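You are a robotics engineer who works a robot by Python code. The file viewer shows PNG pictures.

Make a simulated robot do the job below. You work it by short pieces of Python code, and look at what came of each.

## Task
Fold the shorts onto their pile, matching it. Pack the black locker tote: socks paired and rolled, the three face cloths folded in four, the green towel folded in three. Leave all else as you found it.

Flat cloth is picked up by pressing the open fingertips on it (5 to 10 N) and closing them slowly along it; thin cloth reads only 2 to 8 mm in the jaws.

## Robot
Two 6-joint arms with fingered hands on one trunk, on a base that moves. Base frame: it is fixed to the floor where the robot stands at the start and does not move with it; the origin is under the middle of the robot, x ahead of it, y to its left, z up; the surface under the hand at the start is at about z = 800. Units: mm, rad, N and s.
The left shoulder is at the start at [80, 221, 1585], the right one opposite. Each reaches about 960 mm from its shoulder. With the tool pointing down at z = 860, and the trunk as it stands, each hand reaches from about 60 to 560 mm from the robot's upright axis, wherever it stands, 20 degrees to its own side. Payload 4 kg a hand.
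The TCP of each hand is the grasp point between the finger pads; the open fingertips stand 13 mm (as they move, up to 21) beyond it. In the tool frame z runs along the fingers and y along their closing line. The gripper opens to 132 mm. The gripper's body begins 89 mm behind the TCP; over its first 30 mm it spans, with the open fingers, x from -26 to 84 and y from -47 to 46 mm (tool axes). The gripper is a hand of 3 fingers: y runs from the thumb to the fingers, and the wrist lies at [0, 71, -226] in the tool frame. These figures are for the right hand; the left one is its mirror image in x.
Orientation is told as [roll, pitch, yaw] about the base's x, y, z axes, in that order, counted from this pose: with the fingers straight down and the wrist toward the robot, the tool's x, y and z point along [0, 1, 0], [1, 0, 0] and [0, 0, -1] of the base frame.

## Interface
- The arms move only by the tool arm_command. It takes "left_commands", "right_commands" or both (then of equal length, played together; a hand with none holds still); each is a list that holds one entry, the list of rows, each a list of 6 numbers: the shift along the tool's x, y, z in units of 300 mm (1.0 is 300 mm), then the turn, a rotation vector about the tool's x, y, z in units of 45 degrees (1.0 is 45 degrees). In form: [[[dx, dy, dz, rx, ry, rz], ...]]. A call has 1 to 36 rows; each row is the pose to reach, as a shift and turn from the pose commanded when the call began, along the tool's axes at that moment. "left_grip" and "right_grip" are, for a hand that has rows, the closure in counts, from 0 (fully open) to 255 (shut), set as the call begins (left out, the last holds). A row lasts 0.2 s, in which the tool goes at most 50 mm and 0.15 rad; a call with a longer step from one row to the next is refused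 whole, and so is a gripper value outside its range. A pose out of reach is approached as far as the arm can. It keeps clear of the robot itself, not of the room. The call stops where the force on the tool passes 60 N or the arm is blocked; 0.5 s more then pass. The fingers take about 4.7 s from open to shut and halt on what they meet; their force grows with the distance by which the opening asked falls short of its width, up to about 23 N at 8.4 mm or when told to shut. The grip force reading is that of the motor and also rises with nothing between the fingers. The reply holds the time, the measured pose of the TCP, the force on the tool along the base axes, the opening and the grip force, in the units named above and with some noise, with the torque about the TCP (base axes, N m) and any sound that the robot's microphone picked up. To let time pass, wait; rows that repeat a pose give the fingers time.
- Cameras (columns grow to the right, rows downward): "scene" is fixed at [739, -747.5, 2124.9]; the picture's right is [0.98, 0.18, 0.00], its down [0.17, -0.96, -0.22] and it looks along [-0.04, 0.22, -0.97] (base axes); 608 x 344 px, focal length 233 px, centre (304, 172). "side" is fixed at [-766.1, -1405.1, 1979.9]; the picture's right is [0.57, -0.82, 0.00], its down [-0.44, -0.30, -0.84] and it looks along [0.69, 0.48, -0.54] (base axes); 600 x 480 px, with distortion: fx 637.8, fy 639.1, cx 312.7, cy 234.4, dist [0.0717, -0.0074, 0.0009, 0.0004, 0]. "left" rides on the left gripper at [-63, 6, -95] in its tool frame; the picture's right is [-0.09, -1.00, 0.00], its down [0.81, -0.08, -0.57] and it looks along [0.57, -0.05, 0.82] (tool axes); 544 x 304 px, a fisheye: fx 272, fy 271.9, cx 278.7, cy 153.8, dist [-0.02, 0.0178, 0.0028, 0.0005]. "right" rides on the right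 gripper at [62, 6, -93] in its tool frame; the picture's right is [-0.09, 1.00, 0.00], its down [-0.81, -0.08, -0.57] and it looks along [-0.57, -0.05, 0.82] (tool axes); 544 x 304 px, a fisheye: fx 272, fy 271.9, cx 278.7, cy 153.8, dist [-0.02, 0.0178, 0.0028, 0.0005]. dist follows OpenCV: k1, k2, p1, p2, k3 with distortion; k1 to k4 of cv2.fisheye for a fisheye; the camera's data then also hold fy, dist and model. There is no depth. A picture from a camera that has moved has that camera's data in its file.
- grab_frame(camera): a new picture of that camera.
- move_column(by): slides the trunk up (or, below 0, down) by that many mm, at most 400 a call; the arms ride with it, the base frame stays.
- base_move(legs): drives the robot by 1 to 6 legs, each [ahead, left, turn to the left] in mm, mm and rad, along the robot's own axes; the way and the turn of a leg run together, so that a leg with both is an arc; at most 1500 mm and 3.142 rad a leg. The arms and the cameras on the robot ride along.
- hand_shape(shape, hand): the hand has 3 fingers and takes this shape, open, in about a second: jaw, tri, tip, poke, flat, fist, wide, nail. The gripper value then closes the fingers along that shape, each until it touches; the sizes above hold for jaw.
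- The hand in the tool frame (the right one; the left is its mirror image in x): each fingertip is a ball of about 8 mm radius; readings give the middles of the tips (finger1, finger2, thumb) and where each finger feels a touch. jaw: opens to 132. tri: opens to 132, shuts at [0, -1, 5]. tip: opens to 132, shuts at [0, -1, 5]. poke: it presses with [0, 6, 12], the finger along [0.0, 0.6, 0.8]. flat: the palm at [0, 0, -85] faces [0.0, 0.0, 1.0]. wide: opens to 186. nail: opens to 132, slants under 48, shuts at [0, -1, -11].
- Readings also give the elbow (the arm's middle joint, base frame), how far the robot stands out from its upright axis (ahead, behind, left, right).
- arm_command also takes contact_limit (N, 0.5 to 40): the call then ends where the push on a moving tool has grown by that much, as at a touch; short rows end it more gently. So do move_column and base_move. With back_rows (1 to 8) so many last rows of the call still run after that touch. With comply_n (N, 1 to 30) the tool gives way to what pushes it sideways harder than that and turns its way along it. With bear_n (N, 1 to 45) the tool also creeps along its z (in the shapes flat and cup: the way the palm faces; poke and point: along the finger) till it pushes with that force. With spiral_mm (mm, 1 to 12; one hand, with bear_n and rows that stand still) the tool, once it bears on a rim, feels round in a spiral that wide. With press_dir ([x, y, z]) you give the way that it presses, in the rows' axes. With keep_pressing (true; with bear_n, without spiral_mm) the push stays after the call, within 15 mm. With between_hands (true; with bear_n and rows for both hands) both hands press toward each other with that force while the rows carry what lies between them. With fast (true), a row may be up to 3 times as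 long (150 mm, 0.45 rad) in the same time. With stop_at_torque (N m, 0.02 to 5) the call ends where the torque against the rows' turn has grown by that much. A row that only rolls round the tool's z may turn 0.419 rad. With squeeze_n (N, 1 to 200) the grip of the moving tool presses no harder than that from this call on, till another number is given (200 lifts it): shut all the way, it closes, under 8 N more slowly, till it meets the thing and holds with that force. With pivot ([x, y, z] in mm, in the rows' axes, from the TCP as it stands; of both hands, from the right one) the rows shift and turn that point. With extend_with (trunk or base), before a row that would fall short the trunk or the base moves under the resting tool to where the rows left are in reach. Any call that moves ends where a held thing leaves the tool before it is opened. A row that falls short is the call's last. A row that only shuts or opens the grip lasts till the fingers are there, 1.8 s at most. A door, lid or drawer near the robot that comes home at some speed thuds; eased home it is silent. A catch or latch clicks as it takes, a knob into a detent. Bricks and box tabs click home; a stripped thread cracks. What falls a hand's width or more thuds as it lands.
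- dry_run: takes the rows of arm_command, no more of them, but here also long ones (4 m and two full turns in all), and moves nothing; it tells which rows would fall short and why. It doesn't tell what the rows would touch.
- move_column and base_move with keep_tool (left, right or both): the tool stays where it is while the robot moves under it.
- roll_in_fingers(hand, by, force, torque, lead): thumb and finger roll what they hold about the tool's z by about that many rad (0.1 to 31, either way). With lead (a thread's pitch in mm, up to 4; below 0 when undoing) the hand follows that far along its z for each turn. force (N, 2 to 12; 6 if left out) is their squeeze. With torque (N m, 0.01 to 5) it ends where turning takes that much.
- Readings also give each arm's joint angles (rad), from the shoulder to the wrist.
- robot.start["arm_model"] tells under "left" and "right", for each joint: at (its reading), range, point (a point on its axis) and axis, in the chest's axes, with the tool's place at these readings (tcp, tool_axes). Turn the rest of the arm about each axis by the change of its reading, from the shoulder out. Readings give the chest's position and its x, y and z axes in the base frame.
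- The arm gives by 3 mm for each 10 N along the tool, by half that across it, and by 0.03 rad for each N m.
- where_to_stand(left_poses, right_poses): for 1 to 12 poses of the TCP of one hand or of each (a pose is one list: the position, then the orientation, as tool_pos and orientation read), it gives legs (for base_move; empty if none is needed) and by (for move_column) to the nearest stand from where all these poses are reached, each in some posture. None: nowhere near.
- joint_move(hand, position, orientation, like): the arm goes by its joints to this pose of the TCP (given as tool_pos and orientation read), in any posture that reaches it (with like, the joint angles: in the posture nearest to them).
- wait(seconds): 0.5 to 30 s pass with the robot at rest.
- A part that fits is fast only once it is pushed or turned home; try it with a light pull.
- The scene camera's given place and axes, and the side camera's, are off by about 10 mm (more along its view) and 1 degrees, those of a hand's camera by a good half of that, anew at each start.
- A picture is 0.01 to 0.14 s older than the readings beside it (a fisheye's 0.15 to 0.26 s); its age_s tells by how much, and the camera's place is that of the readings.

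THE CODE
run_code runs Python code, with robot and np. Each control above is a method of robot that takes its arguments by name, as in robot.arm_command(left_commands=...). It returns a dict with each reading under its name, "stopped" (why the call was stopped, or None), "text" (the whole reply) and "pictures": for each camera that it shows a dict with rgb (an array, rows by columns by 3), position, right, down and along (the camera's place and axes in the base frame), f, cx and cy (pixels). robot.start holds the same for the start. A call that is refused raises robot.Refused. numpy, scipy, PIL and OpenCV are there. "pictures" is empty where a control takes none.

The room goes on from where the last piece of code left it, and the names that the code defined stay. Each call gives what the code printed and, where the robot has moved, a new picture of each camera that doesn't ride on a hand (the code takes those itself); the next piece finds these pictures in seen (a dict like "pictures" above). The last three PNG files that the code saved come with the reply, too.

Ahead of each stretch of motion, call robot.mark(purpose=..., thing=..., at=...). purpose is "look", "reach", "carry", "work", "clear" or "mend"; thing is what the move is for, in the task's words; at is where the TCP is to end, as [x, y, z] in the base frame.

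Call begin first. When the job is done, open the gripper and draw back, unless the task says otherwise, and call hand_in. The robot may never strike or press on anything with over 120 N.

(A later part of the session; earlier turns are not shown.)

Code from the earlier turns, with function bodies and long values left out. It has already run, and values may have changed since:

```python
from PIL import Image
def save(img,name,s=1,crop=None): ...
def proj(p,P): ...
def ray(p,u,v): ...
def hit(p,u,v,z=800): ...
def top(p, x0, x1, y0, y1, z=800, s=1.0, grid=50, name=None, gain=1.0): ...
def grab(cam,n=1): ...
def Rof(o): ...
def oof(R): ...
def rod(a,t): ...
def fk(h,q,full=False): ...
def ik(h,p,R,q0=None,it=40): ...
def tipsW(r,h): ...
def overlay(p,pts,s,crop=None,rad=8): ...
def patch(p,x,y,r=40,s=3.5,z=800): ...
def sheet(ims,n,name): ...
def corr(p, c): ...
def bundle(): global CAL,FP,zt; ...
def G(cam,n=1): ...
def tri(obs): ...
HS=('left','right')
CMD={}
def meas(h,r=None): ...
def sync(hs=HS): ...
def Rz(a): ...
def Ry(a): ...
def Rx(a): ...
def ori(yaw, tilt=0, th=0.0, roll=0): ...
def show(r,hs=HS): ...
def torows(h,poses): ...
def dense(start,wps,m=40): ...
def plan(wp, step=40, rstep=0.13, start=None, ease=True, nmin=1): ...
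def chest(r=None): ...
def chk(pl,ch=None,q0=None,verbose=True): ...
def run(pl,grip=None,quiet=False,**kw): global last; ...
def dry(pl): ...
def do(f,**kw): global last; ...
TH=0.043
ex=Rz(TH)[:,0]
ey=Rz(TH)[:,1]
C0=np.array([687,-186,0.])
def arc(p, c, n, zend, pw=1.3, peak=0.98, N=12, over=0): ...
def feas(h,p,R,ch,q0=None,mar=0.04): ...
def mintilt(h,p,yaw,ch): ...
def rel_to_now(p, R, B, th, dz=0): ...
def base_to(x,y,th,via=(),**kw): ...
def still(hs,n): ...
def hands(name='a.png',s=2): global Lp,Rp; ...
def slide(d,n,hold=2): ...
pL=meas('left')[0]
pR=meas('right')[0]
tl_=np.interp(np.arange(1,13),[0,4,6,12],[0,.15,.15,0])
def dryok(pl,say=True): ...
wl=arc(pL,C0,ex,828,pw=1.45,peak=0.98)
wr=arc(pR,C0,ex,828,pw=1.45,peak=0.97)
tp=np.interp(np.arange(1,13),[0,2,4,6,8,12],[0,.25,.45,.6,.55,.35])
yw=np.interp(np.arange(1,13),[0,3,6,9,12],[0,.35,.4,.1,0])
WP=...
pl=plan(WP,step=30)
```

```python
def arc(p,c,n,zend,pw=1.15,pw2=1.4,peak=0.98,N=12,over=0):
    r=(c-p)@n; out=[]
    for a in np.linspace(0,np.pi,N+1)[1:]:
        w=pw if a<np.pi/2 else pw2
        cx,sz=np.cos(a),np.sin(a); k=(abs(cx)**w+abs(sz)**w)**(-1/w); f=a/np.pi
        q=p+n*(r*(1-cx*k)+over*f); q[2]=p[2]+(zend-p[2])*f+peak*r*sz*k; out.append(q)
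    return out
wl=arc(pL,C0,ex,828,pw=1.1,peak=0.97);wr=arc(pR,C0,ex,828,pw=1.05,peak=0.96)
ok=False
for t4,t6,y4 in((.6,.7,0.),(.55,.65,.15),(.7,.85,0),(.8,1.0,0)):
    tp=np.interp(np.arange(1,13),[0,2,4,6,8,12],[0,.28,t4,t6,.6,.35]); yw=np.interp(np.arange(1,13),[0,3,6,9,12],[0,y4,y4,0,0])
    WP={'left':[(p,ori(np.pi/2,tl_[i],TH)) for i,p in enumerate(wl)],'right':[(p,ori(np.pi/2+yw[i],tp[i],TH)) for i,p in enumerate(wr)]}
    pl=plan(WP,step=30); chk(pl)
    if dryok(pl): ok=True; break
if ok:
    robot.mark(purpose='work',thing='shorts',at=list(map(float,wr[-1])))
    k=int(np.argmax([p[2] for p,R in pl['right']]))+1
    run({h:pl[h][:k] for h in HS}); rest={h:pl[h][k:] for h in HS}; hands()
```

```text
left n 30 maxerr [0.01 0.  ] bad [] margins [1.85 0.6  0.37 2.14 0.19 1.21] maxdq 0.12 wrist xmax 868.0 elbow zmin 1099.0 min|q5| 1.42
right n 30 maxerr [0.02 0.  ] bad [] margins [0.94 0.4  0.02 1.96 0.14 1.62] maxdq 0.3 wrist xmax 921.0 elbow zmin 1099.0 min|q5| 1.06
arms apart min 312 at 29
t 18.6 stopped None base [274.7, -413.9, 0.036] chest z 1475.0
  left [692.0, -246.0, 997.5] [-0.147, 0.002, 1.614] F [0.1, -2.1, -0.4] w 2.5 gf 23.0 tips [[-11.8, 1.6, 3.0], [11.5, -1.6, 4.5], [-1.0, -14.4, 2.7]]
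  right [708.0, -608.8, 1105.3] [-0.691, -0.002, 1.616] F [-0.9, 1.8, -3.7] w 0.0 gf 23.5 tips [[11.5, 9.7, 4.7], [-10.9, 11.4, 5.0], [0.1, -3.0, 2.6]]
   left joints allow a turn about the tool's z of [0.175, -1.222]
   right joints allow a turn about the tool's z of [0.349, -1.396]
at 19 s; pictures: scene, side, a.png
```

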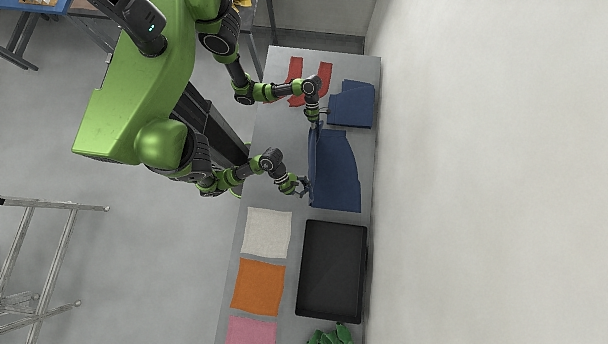

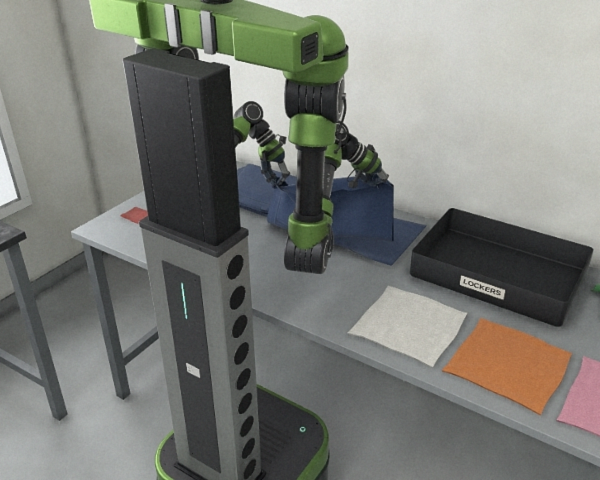

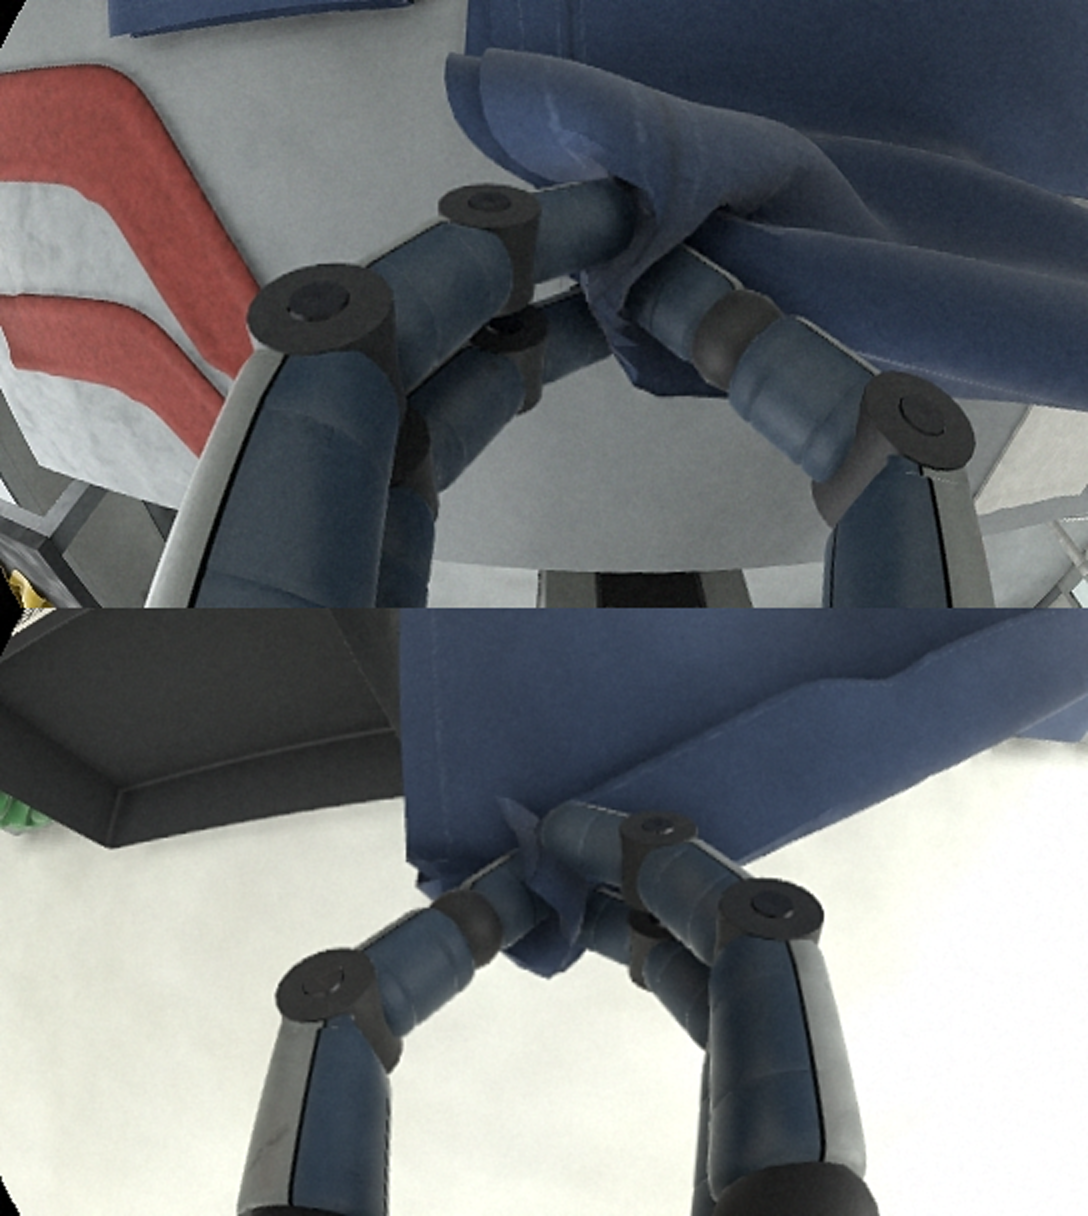

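```python
def look(x0,x1,y0,y1,z=806,s=1.5,name='b.png',side=True,n=4,gain=1.3):
    global Sp,Dp
    Sp=G('scene',n); ims=[top(Sp,x0,x1,y0,y1,z=z,s=s,gain=gain)]
    if side: Dp=G('side',n); ims.append(top(Dp,x0,x1,y0,y1,z=z,s=s,gain=gain))
    Image.fromarray(np.hstack(ims)).save(name)
run({h:rest[h][:-2] for h in HS}); rest={h:rest[h][-2:] for h in HS}; hands()
look(600,1100,-750,-120)
save(Dp['rgb'],'c.png',5,(230,130,450,290))
```

```text
t 23.7 stopped None base [274.7, -413.9, 0.036] chest z 1475.1
  left [862.1, -238.5, 851.2] [-0.016, 0.0, 1.618] F [1.1, -2.5, 0.1] w 2.5 gf 23.5 tips [[-11.8, 1.6, 3.0], [11.5, -1.6, 4.5], [-1.0, -14.4, 2.7]]
  right [985.7, -596.0, 867.1] [-0.387, 0.0, 1.618] F [-1.9, 2.5, -1.0] w 0.0 gf 22.2 tips [[11.5, 9.7, 4.7], [-10.9, 11.4, 5.0], [0.1, -3.0, 2.6]]
   left joints allow a turn about the tool's z of [4.712, -1.222]
   right joints allow a turn about the tool's z of [4.538, -1.396]
at 24 s; pictures: scene, side, a.png, b.png, c.png
```

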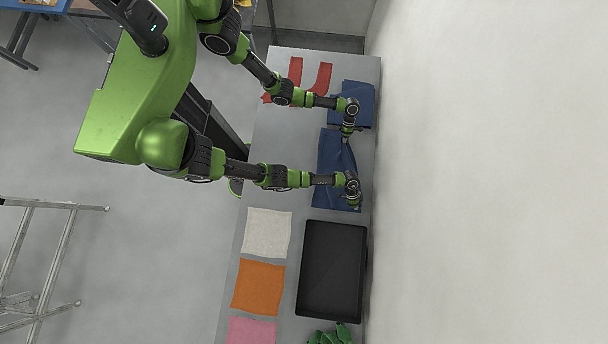

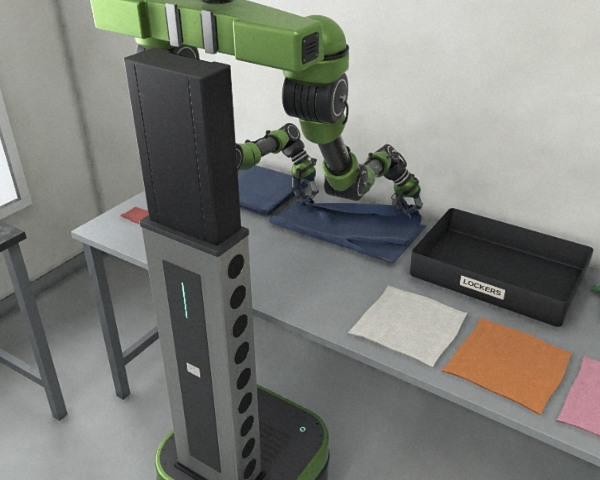

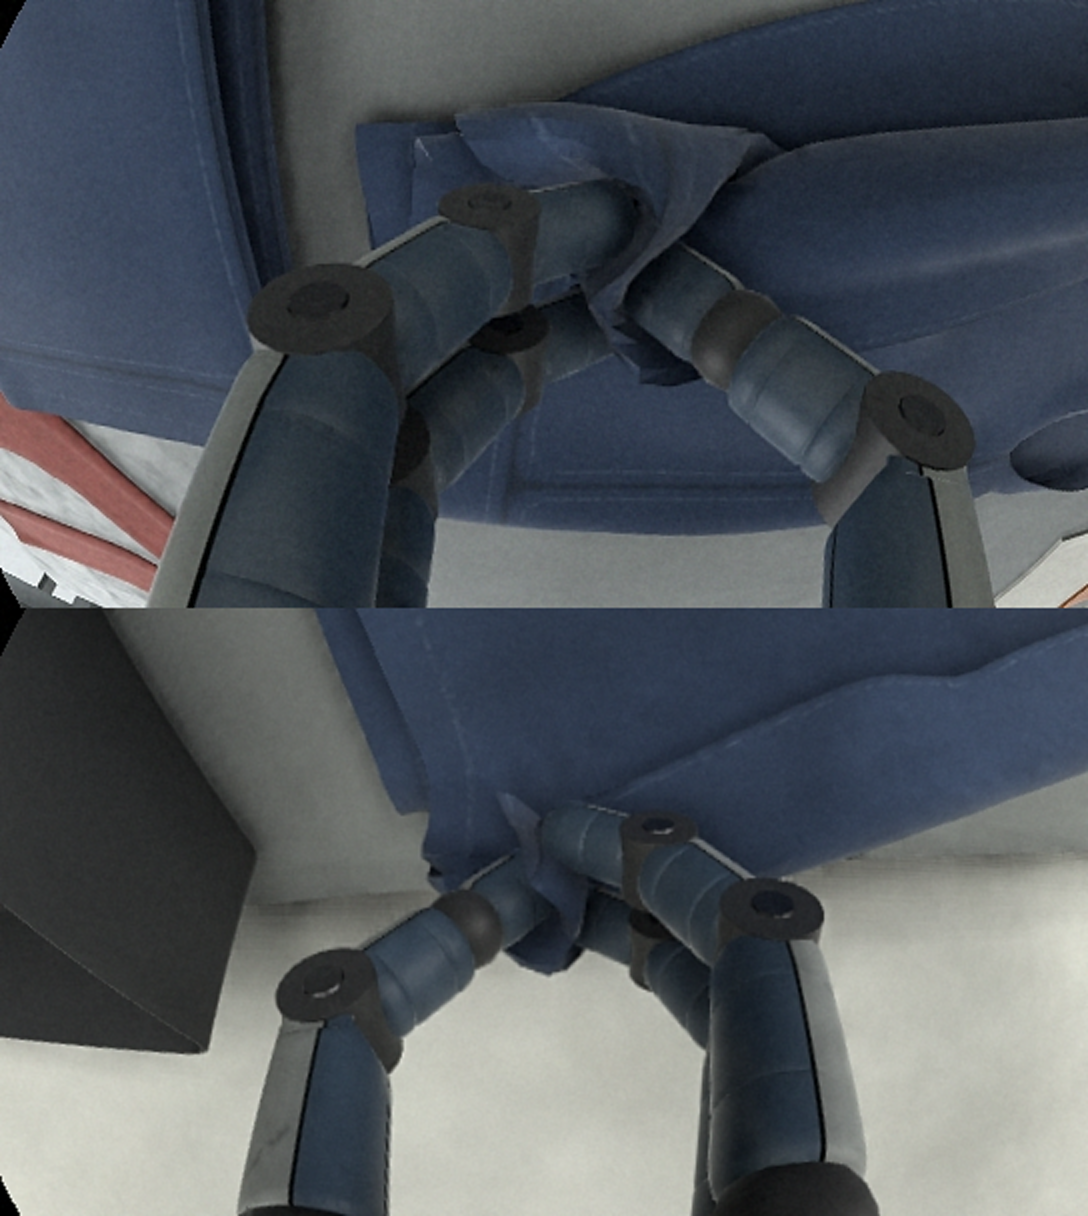

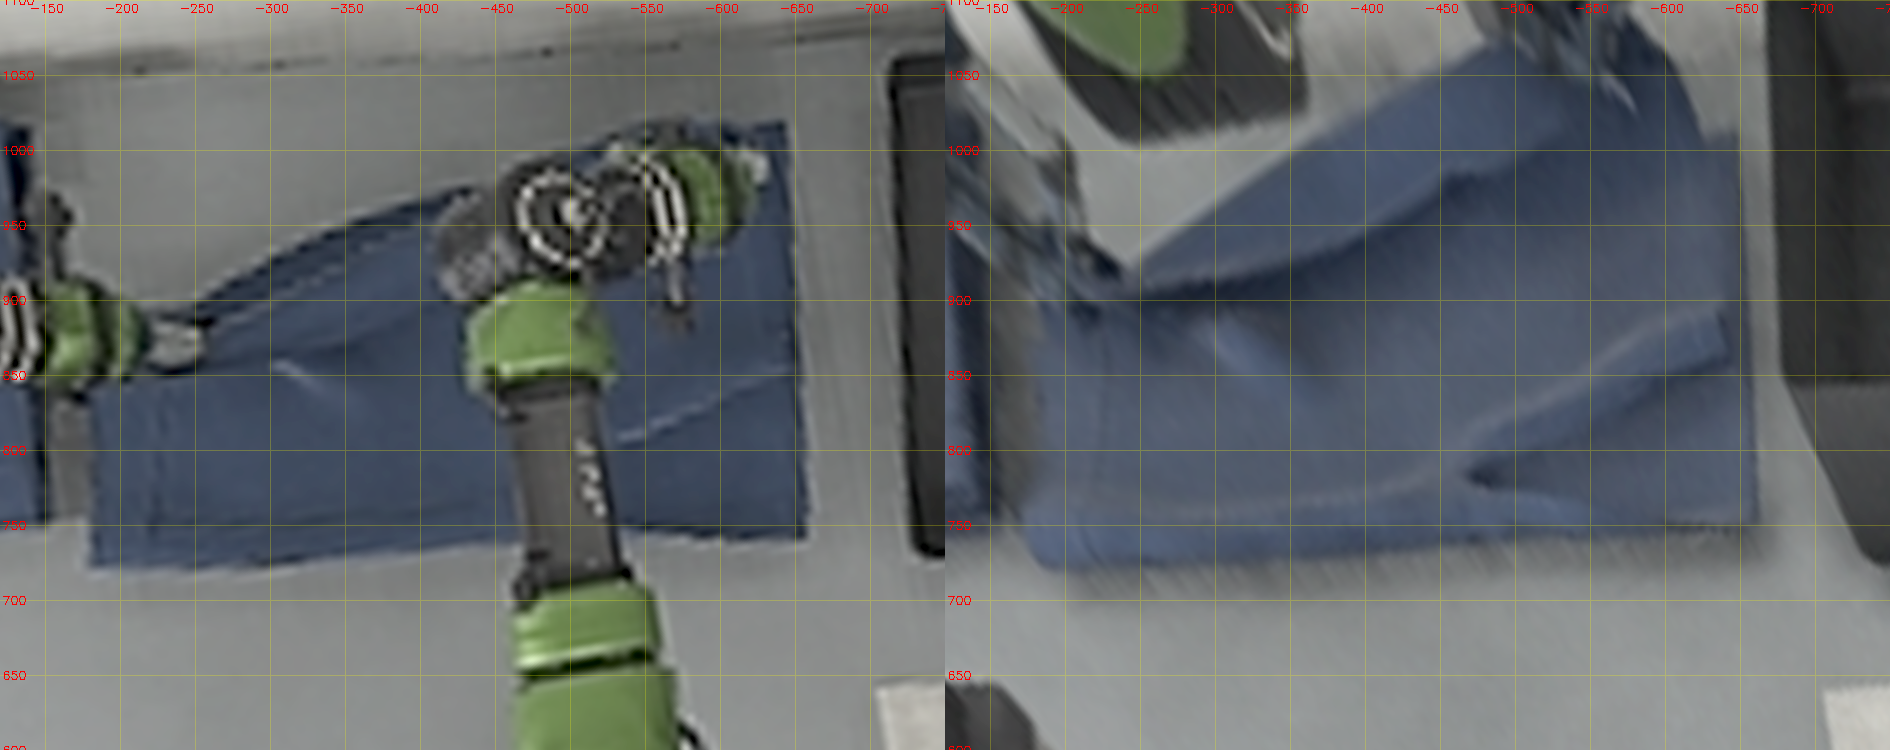

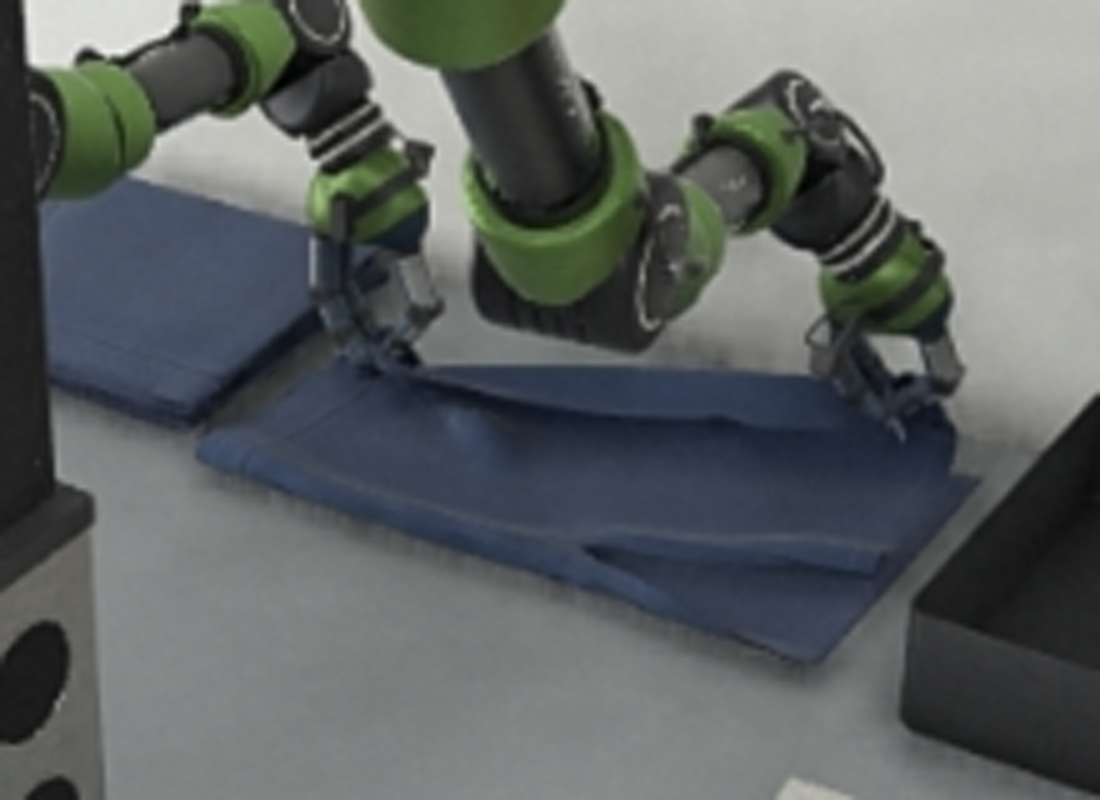

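```python
def enh(img,lo=None,hi=None):
    g=img.astype(float); lo=np.percentile(g,1) if lo is None else lo; hi=np.percentile(g,90) if hi is None else hi
    return np.clip((g-lo)/(hi-lo)*255,0,255).astype(np.uint8)
Dp=G('side',12); save(enh(Dp['rgb'],30,140),'a.png',12,(330,195,435,275))
Lp=G('left',6); Rp=G('right',6)
save(enh(Lp['rgb'],10,130),'b.png',3,(120,0,544,304))
save(enh(Rp['rgb'],10,130),'c.png',3,(120,0,544,220))
```

```text
at 24 s; pictures: a.png, b.png, c.png
```

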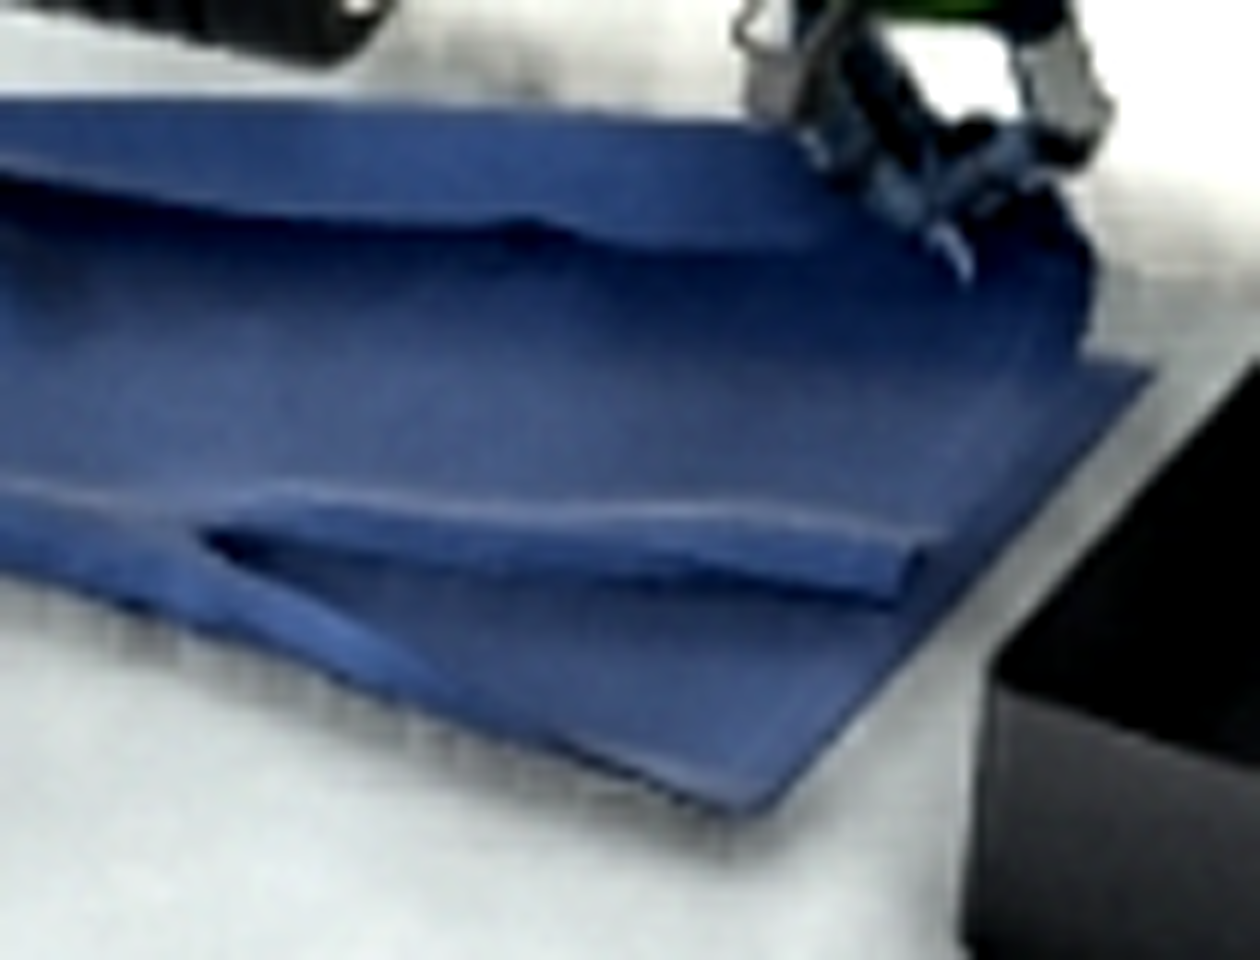

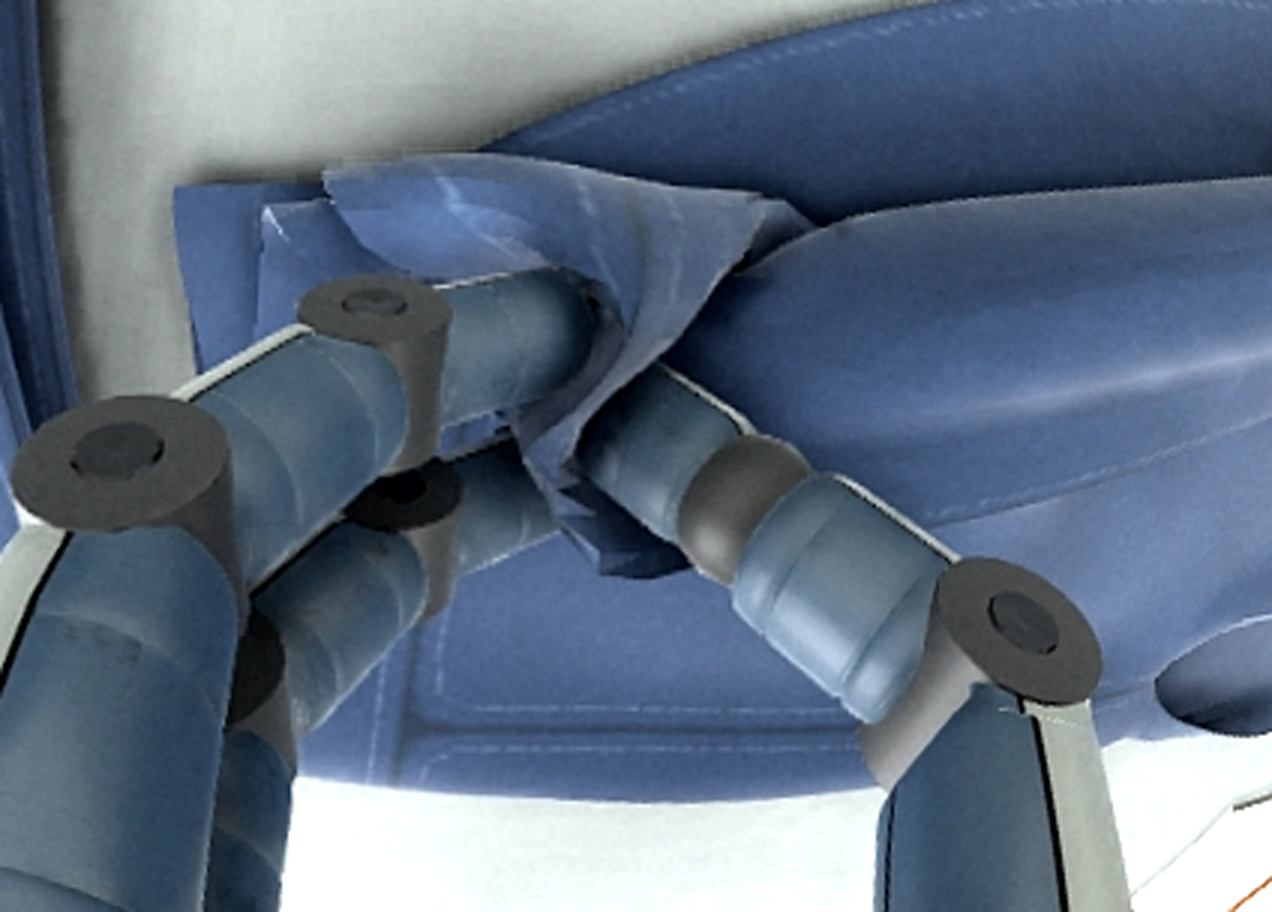

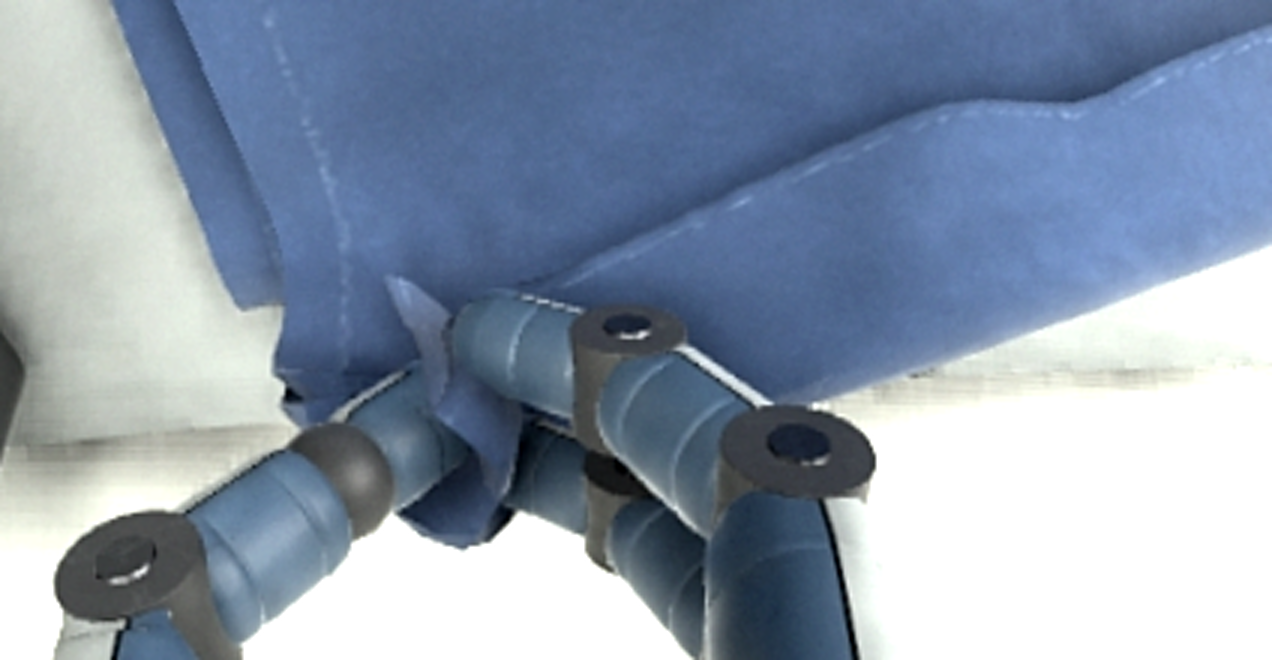

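```python
def yl(x,y0,x0): return y0+(x-x0)*TH
Lw=[(790,930,.05),(695,972,.12),(648,963,.15),(660,953,.12),(702,942,.05),(762,897,-.1)]
Rw=[(862,1005,.5),(725,1078,.68),(655,1055,.66),(668,1033,.55),(742,1018,.45),(842,937,.25)]
WP={'left':[(np.array([x,yl(x,-240,862),z]),ori(np.pi/2,t,TH)) for x,z,t in Lw],
    'right':[(np.array([x,yl(x,-595,986),z]),ori(np.pi/2,t,TH)) for x,z,t in Rw]}
pl=plan(WP,step=28); chk(pl)
if dryok(pl):
    robot.mark(purpose='mend',thing='shorts',at=[945,-597,838])
    run(pl); hands(); look(600,1100,-750,-120); save(enh(Dp['rgb'],20,200),'c.png',5,(230,130,450,290))
```

```text
left n 25 maxerr [0. 0.] bad [] margins [1.85 0.88 0.37 2.15 0.23 1.23] maxdq 0.09 wrist xmax 851.0 elbow zmin 1098.0 min|q5| 1.52
right n 25 maxerr [0.02 0.  ] bad [] margins [1.41 0.63 0.06 1.96 0.25 1.54] maxdq 0.17 wrist xmax 888.0 elbow zmin 1099.0 min|q5| 1.31
arms apart min 316 at 0
t 30.0 stopped None base [274.7, -413.9, 0.038] chest z 1475.0
  left [761.8, -244.0, 895.3] [0.105, 0.002, 1.616] F [-0.2, -0.4, 0.2] w 2.5 gf 22.6 tips [[-11.8, 1.6, 3.0], [11.5, -1.6, 4.5], [-1.0, -14.4, 2.7]]
  right [841.9, -601.4, 936.9] [-0.251, 0.003, 1.616] F [-0.2, 0.3, -0.2] w 0.0 gf 22.8 tips [[11.5, 9.7, 4.7], [-10.9, 11.4, 5.0], [0.1, -3.0, 2.6]]
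   left joints allow a turn about the tool's z of [0.349, -1.222]
   right joints allow a turn about the tool's z of [0.524, -1.396]
at 30 s; pictures: scene, side, a.png, b.png, c.png
```

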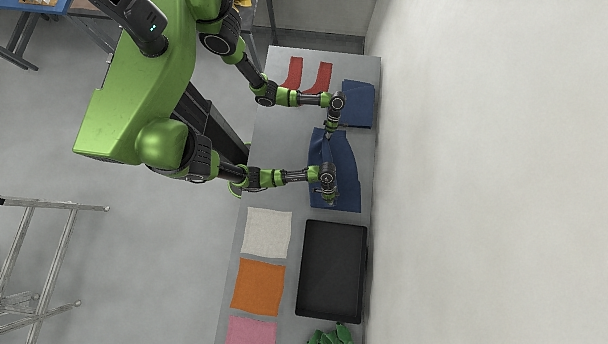

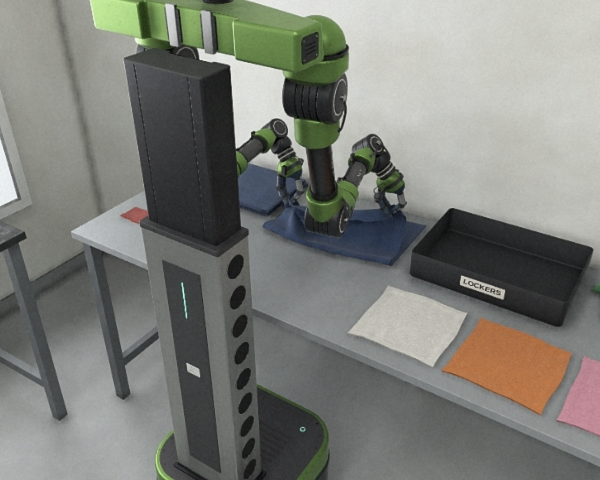

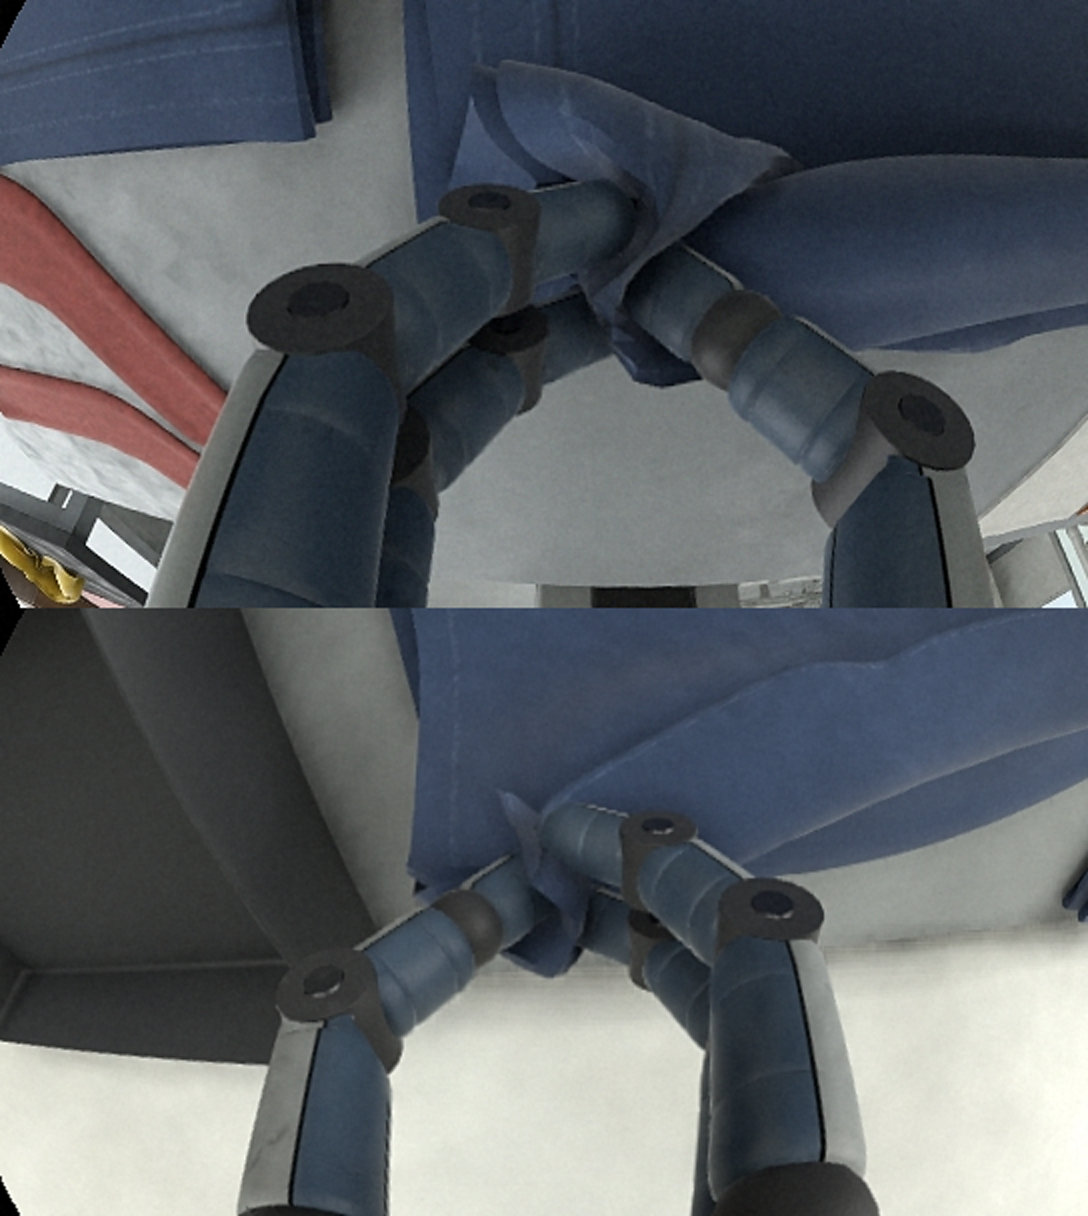

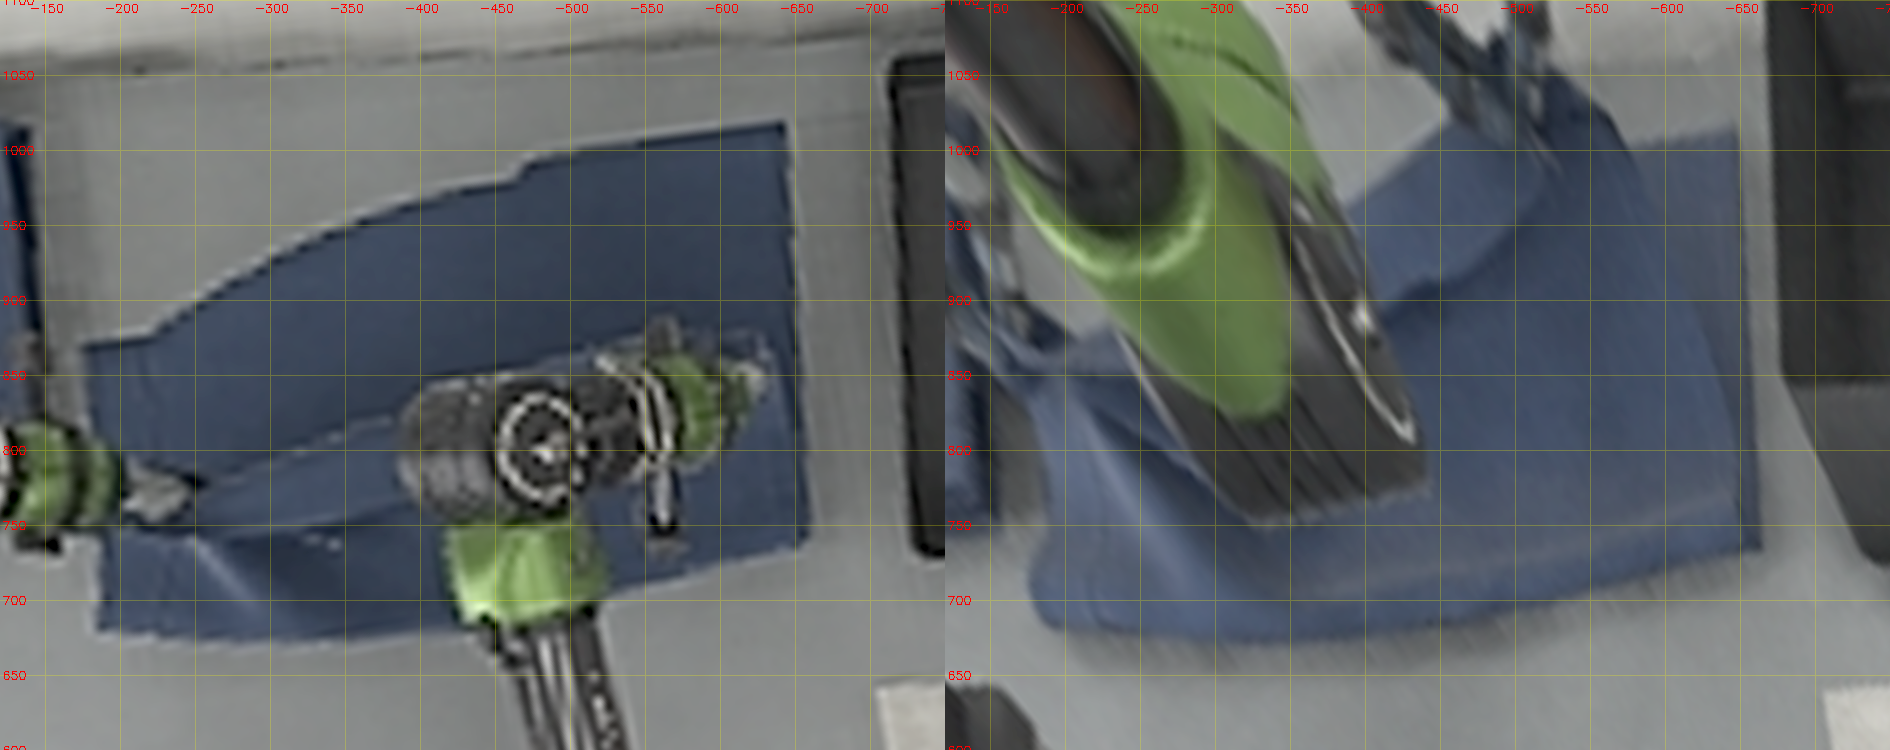

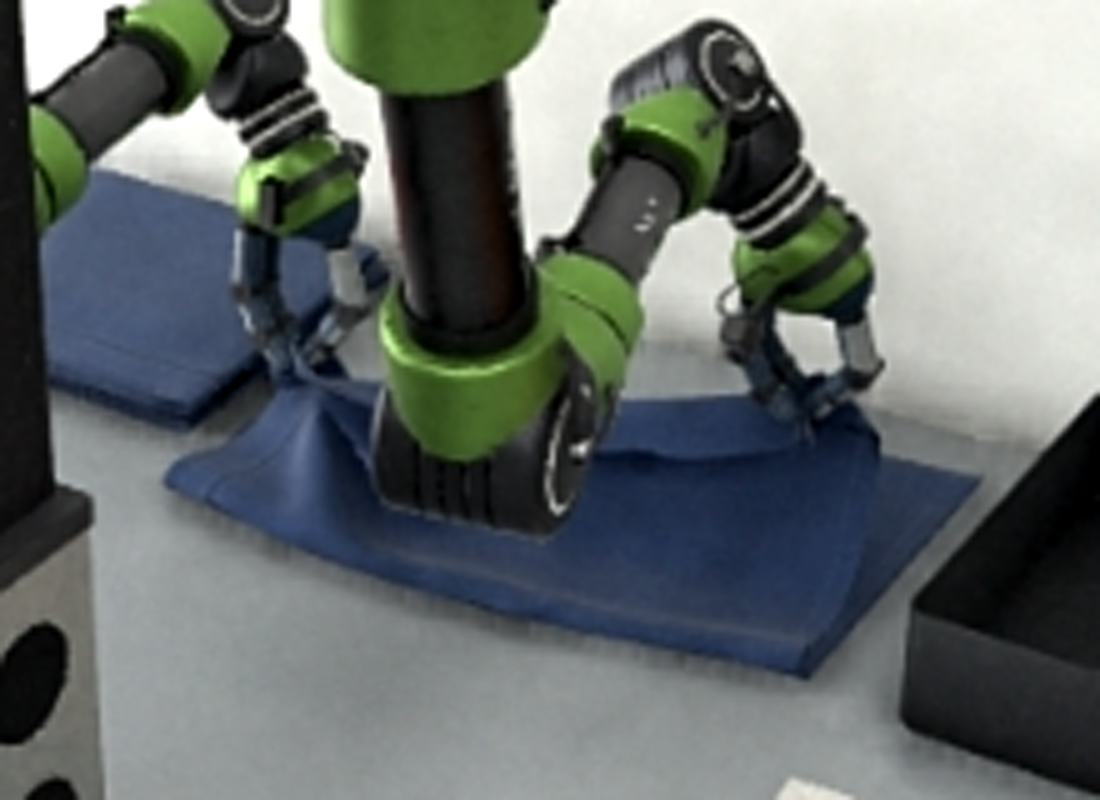

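```python
Lw=[(802,866,-.35),(836,838,-.55)]; Rw=[(902,885,.05),(956,842,-.12)]
WP={'left':[(np.array([x,yl(x,-240,862),z]),ori(np.pi/2,t,TH)) for x,z,t in Lw],
    'right':[(np.array([x,yl(x,-595,986),z]),ori(np.pi/2,t,TH)) for x,z,t in Rw]}
pl=plan(WP,step=25); cp,cR=chest()
for d in (-110,-140): chk(pl,(cp+[0,0,d],cR))
```

```text
left n 7 maxerr [0.02 0.  ] bad [] margins [1.86 1.39 0.72 2.08 0.02 1.03] maxdq 0.23 wrist xmax 951.0 elbow zmin 1010.0 min|q5| 1.9
right n 7 maxerr [0.02 0.  ] bad [] margins [1.69 1.39 0.7  2.09 0.11 1.35] maxdq 0.25 wrist xmax 980.0 elbow zmin 1013.0 min|q5| 1.7
arms apart min 324 at 2
left n 7 maxerr [9.13 0.04] bad [0, 1, 2, 3, 4] margins [1.86 1.42 0.76 2.05 0.   0.97] maxdq 0.2 wrist xmax 951.0 elbow zmin 984.0 min|q5| 1.98
right n 7 maxerr [0.02 0.  ] bad [] margins [1.69 1.41 0.69 2.07 0.05 1.29] maxdq 0.23 wrist xmax 980.0 elbow zmin 988.0 min|q5| 1.77
arms apart min 323 at 2
at 30 s; pictures: none, as the robot has not moved
```

```python
robot.mark(purpose='work',thing='shorts',at=[956,-597,842])
do(robot.move_column,by=-90,keep_tool='both')
pl=plan(WP,step=25); chk(pl)
if dryok(pl):
    run(pl); hands(); look(600,1100,-750,-120); save(enh(Dp['rgb'],20,200),'c.png',5,(230,130,450,290))
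```

```text
t 32.0 stopped None base [274.7, -413.9, 0.036] chest z 1385.2
  left [761.9, -243.6, 896.4] [0.105, 0.002, 1.616] F [-0.1, -0.7, 0.0] w 2.5 gf 23.4 tips [[-11.8, 1.6, 3.0], [11.5, -1.6, 4.5], [-1.0, -14.4, 2.7]]
  right [841.6, -600.6, 937.2] [-0.251, 0.003, 1.616] F [-0.1, 0.3, -1.0] w 0.0 gf 22.9 tips [[11.5, 9.7, 4.7], [-10.9, 11.4, 5.0], [0.1, -3.0, 2.6]]
left n 7 maxerr [0.02 0.  ] bad [] margins [1.86 1.38 0.6  2.09 0.05 1.07] maxdq 0.25 wrist xmax 951.0 elbow zmin 1029.0 min|q5| 1.84
right n 7 maxerr [0.01 0.  ] bad [] margins [1.69 1.37 0.6  2.1  0.15 1.39] maxdq 0.28 wrist xmax 980.0 elbow zmin 1030.0 min|q5| 1.63
arms apart min 324 at 2
t 34.0 stopped None base [274.7, -413.9, 0.036] chest z 1385.3
  left [836.4, -241.8, 838.0] [0.548, 0.002, 1.616] F [-0.5, -0.4, 1.4] w 2.5 gf 22.8 tips [[-11.8, 1.6, 3.0], [11.5, -1.6, 4.5], [-1.0, -14.4, 2.7]]
  right [956.4, -596.5, 841.0] [0.124, -0.003, 1.609] F [-0.6, 1.6, 0.7] w 0.0 gf 22.8 tips [[11.5, 9.7, 4.7], [-10.9, 11.4, 5.0], [0.1, -3.0, 2.6]]
   left joints allow a turn about the tool's z of [0.175, -1.222]
   right joints allow a turn about the tool's z of [0.175, -1.396]
at 34 s; pictures: scene, side, a.png, b.png, c.png
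```

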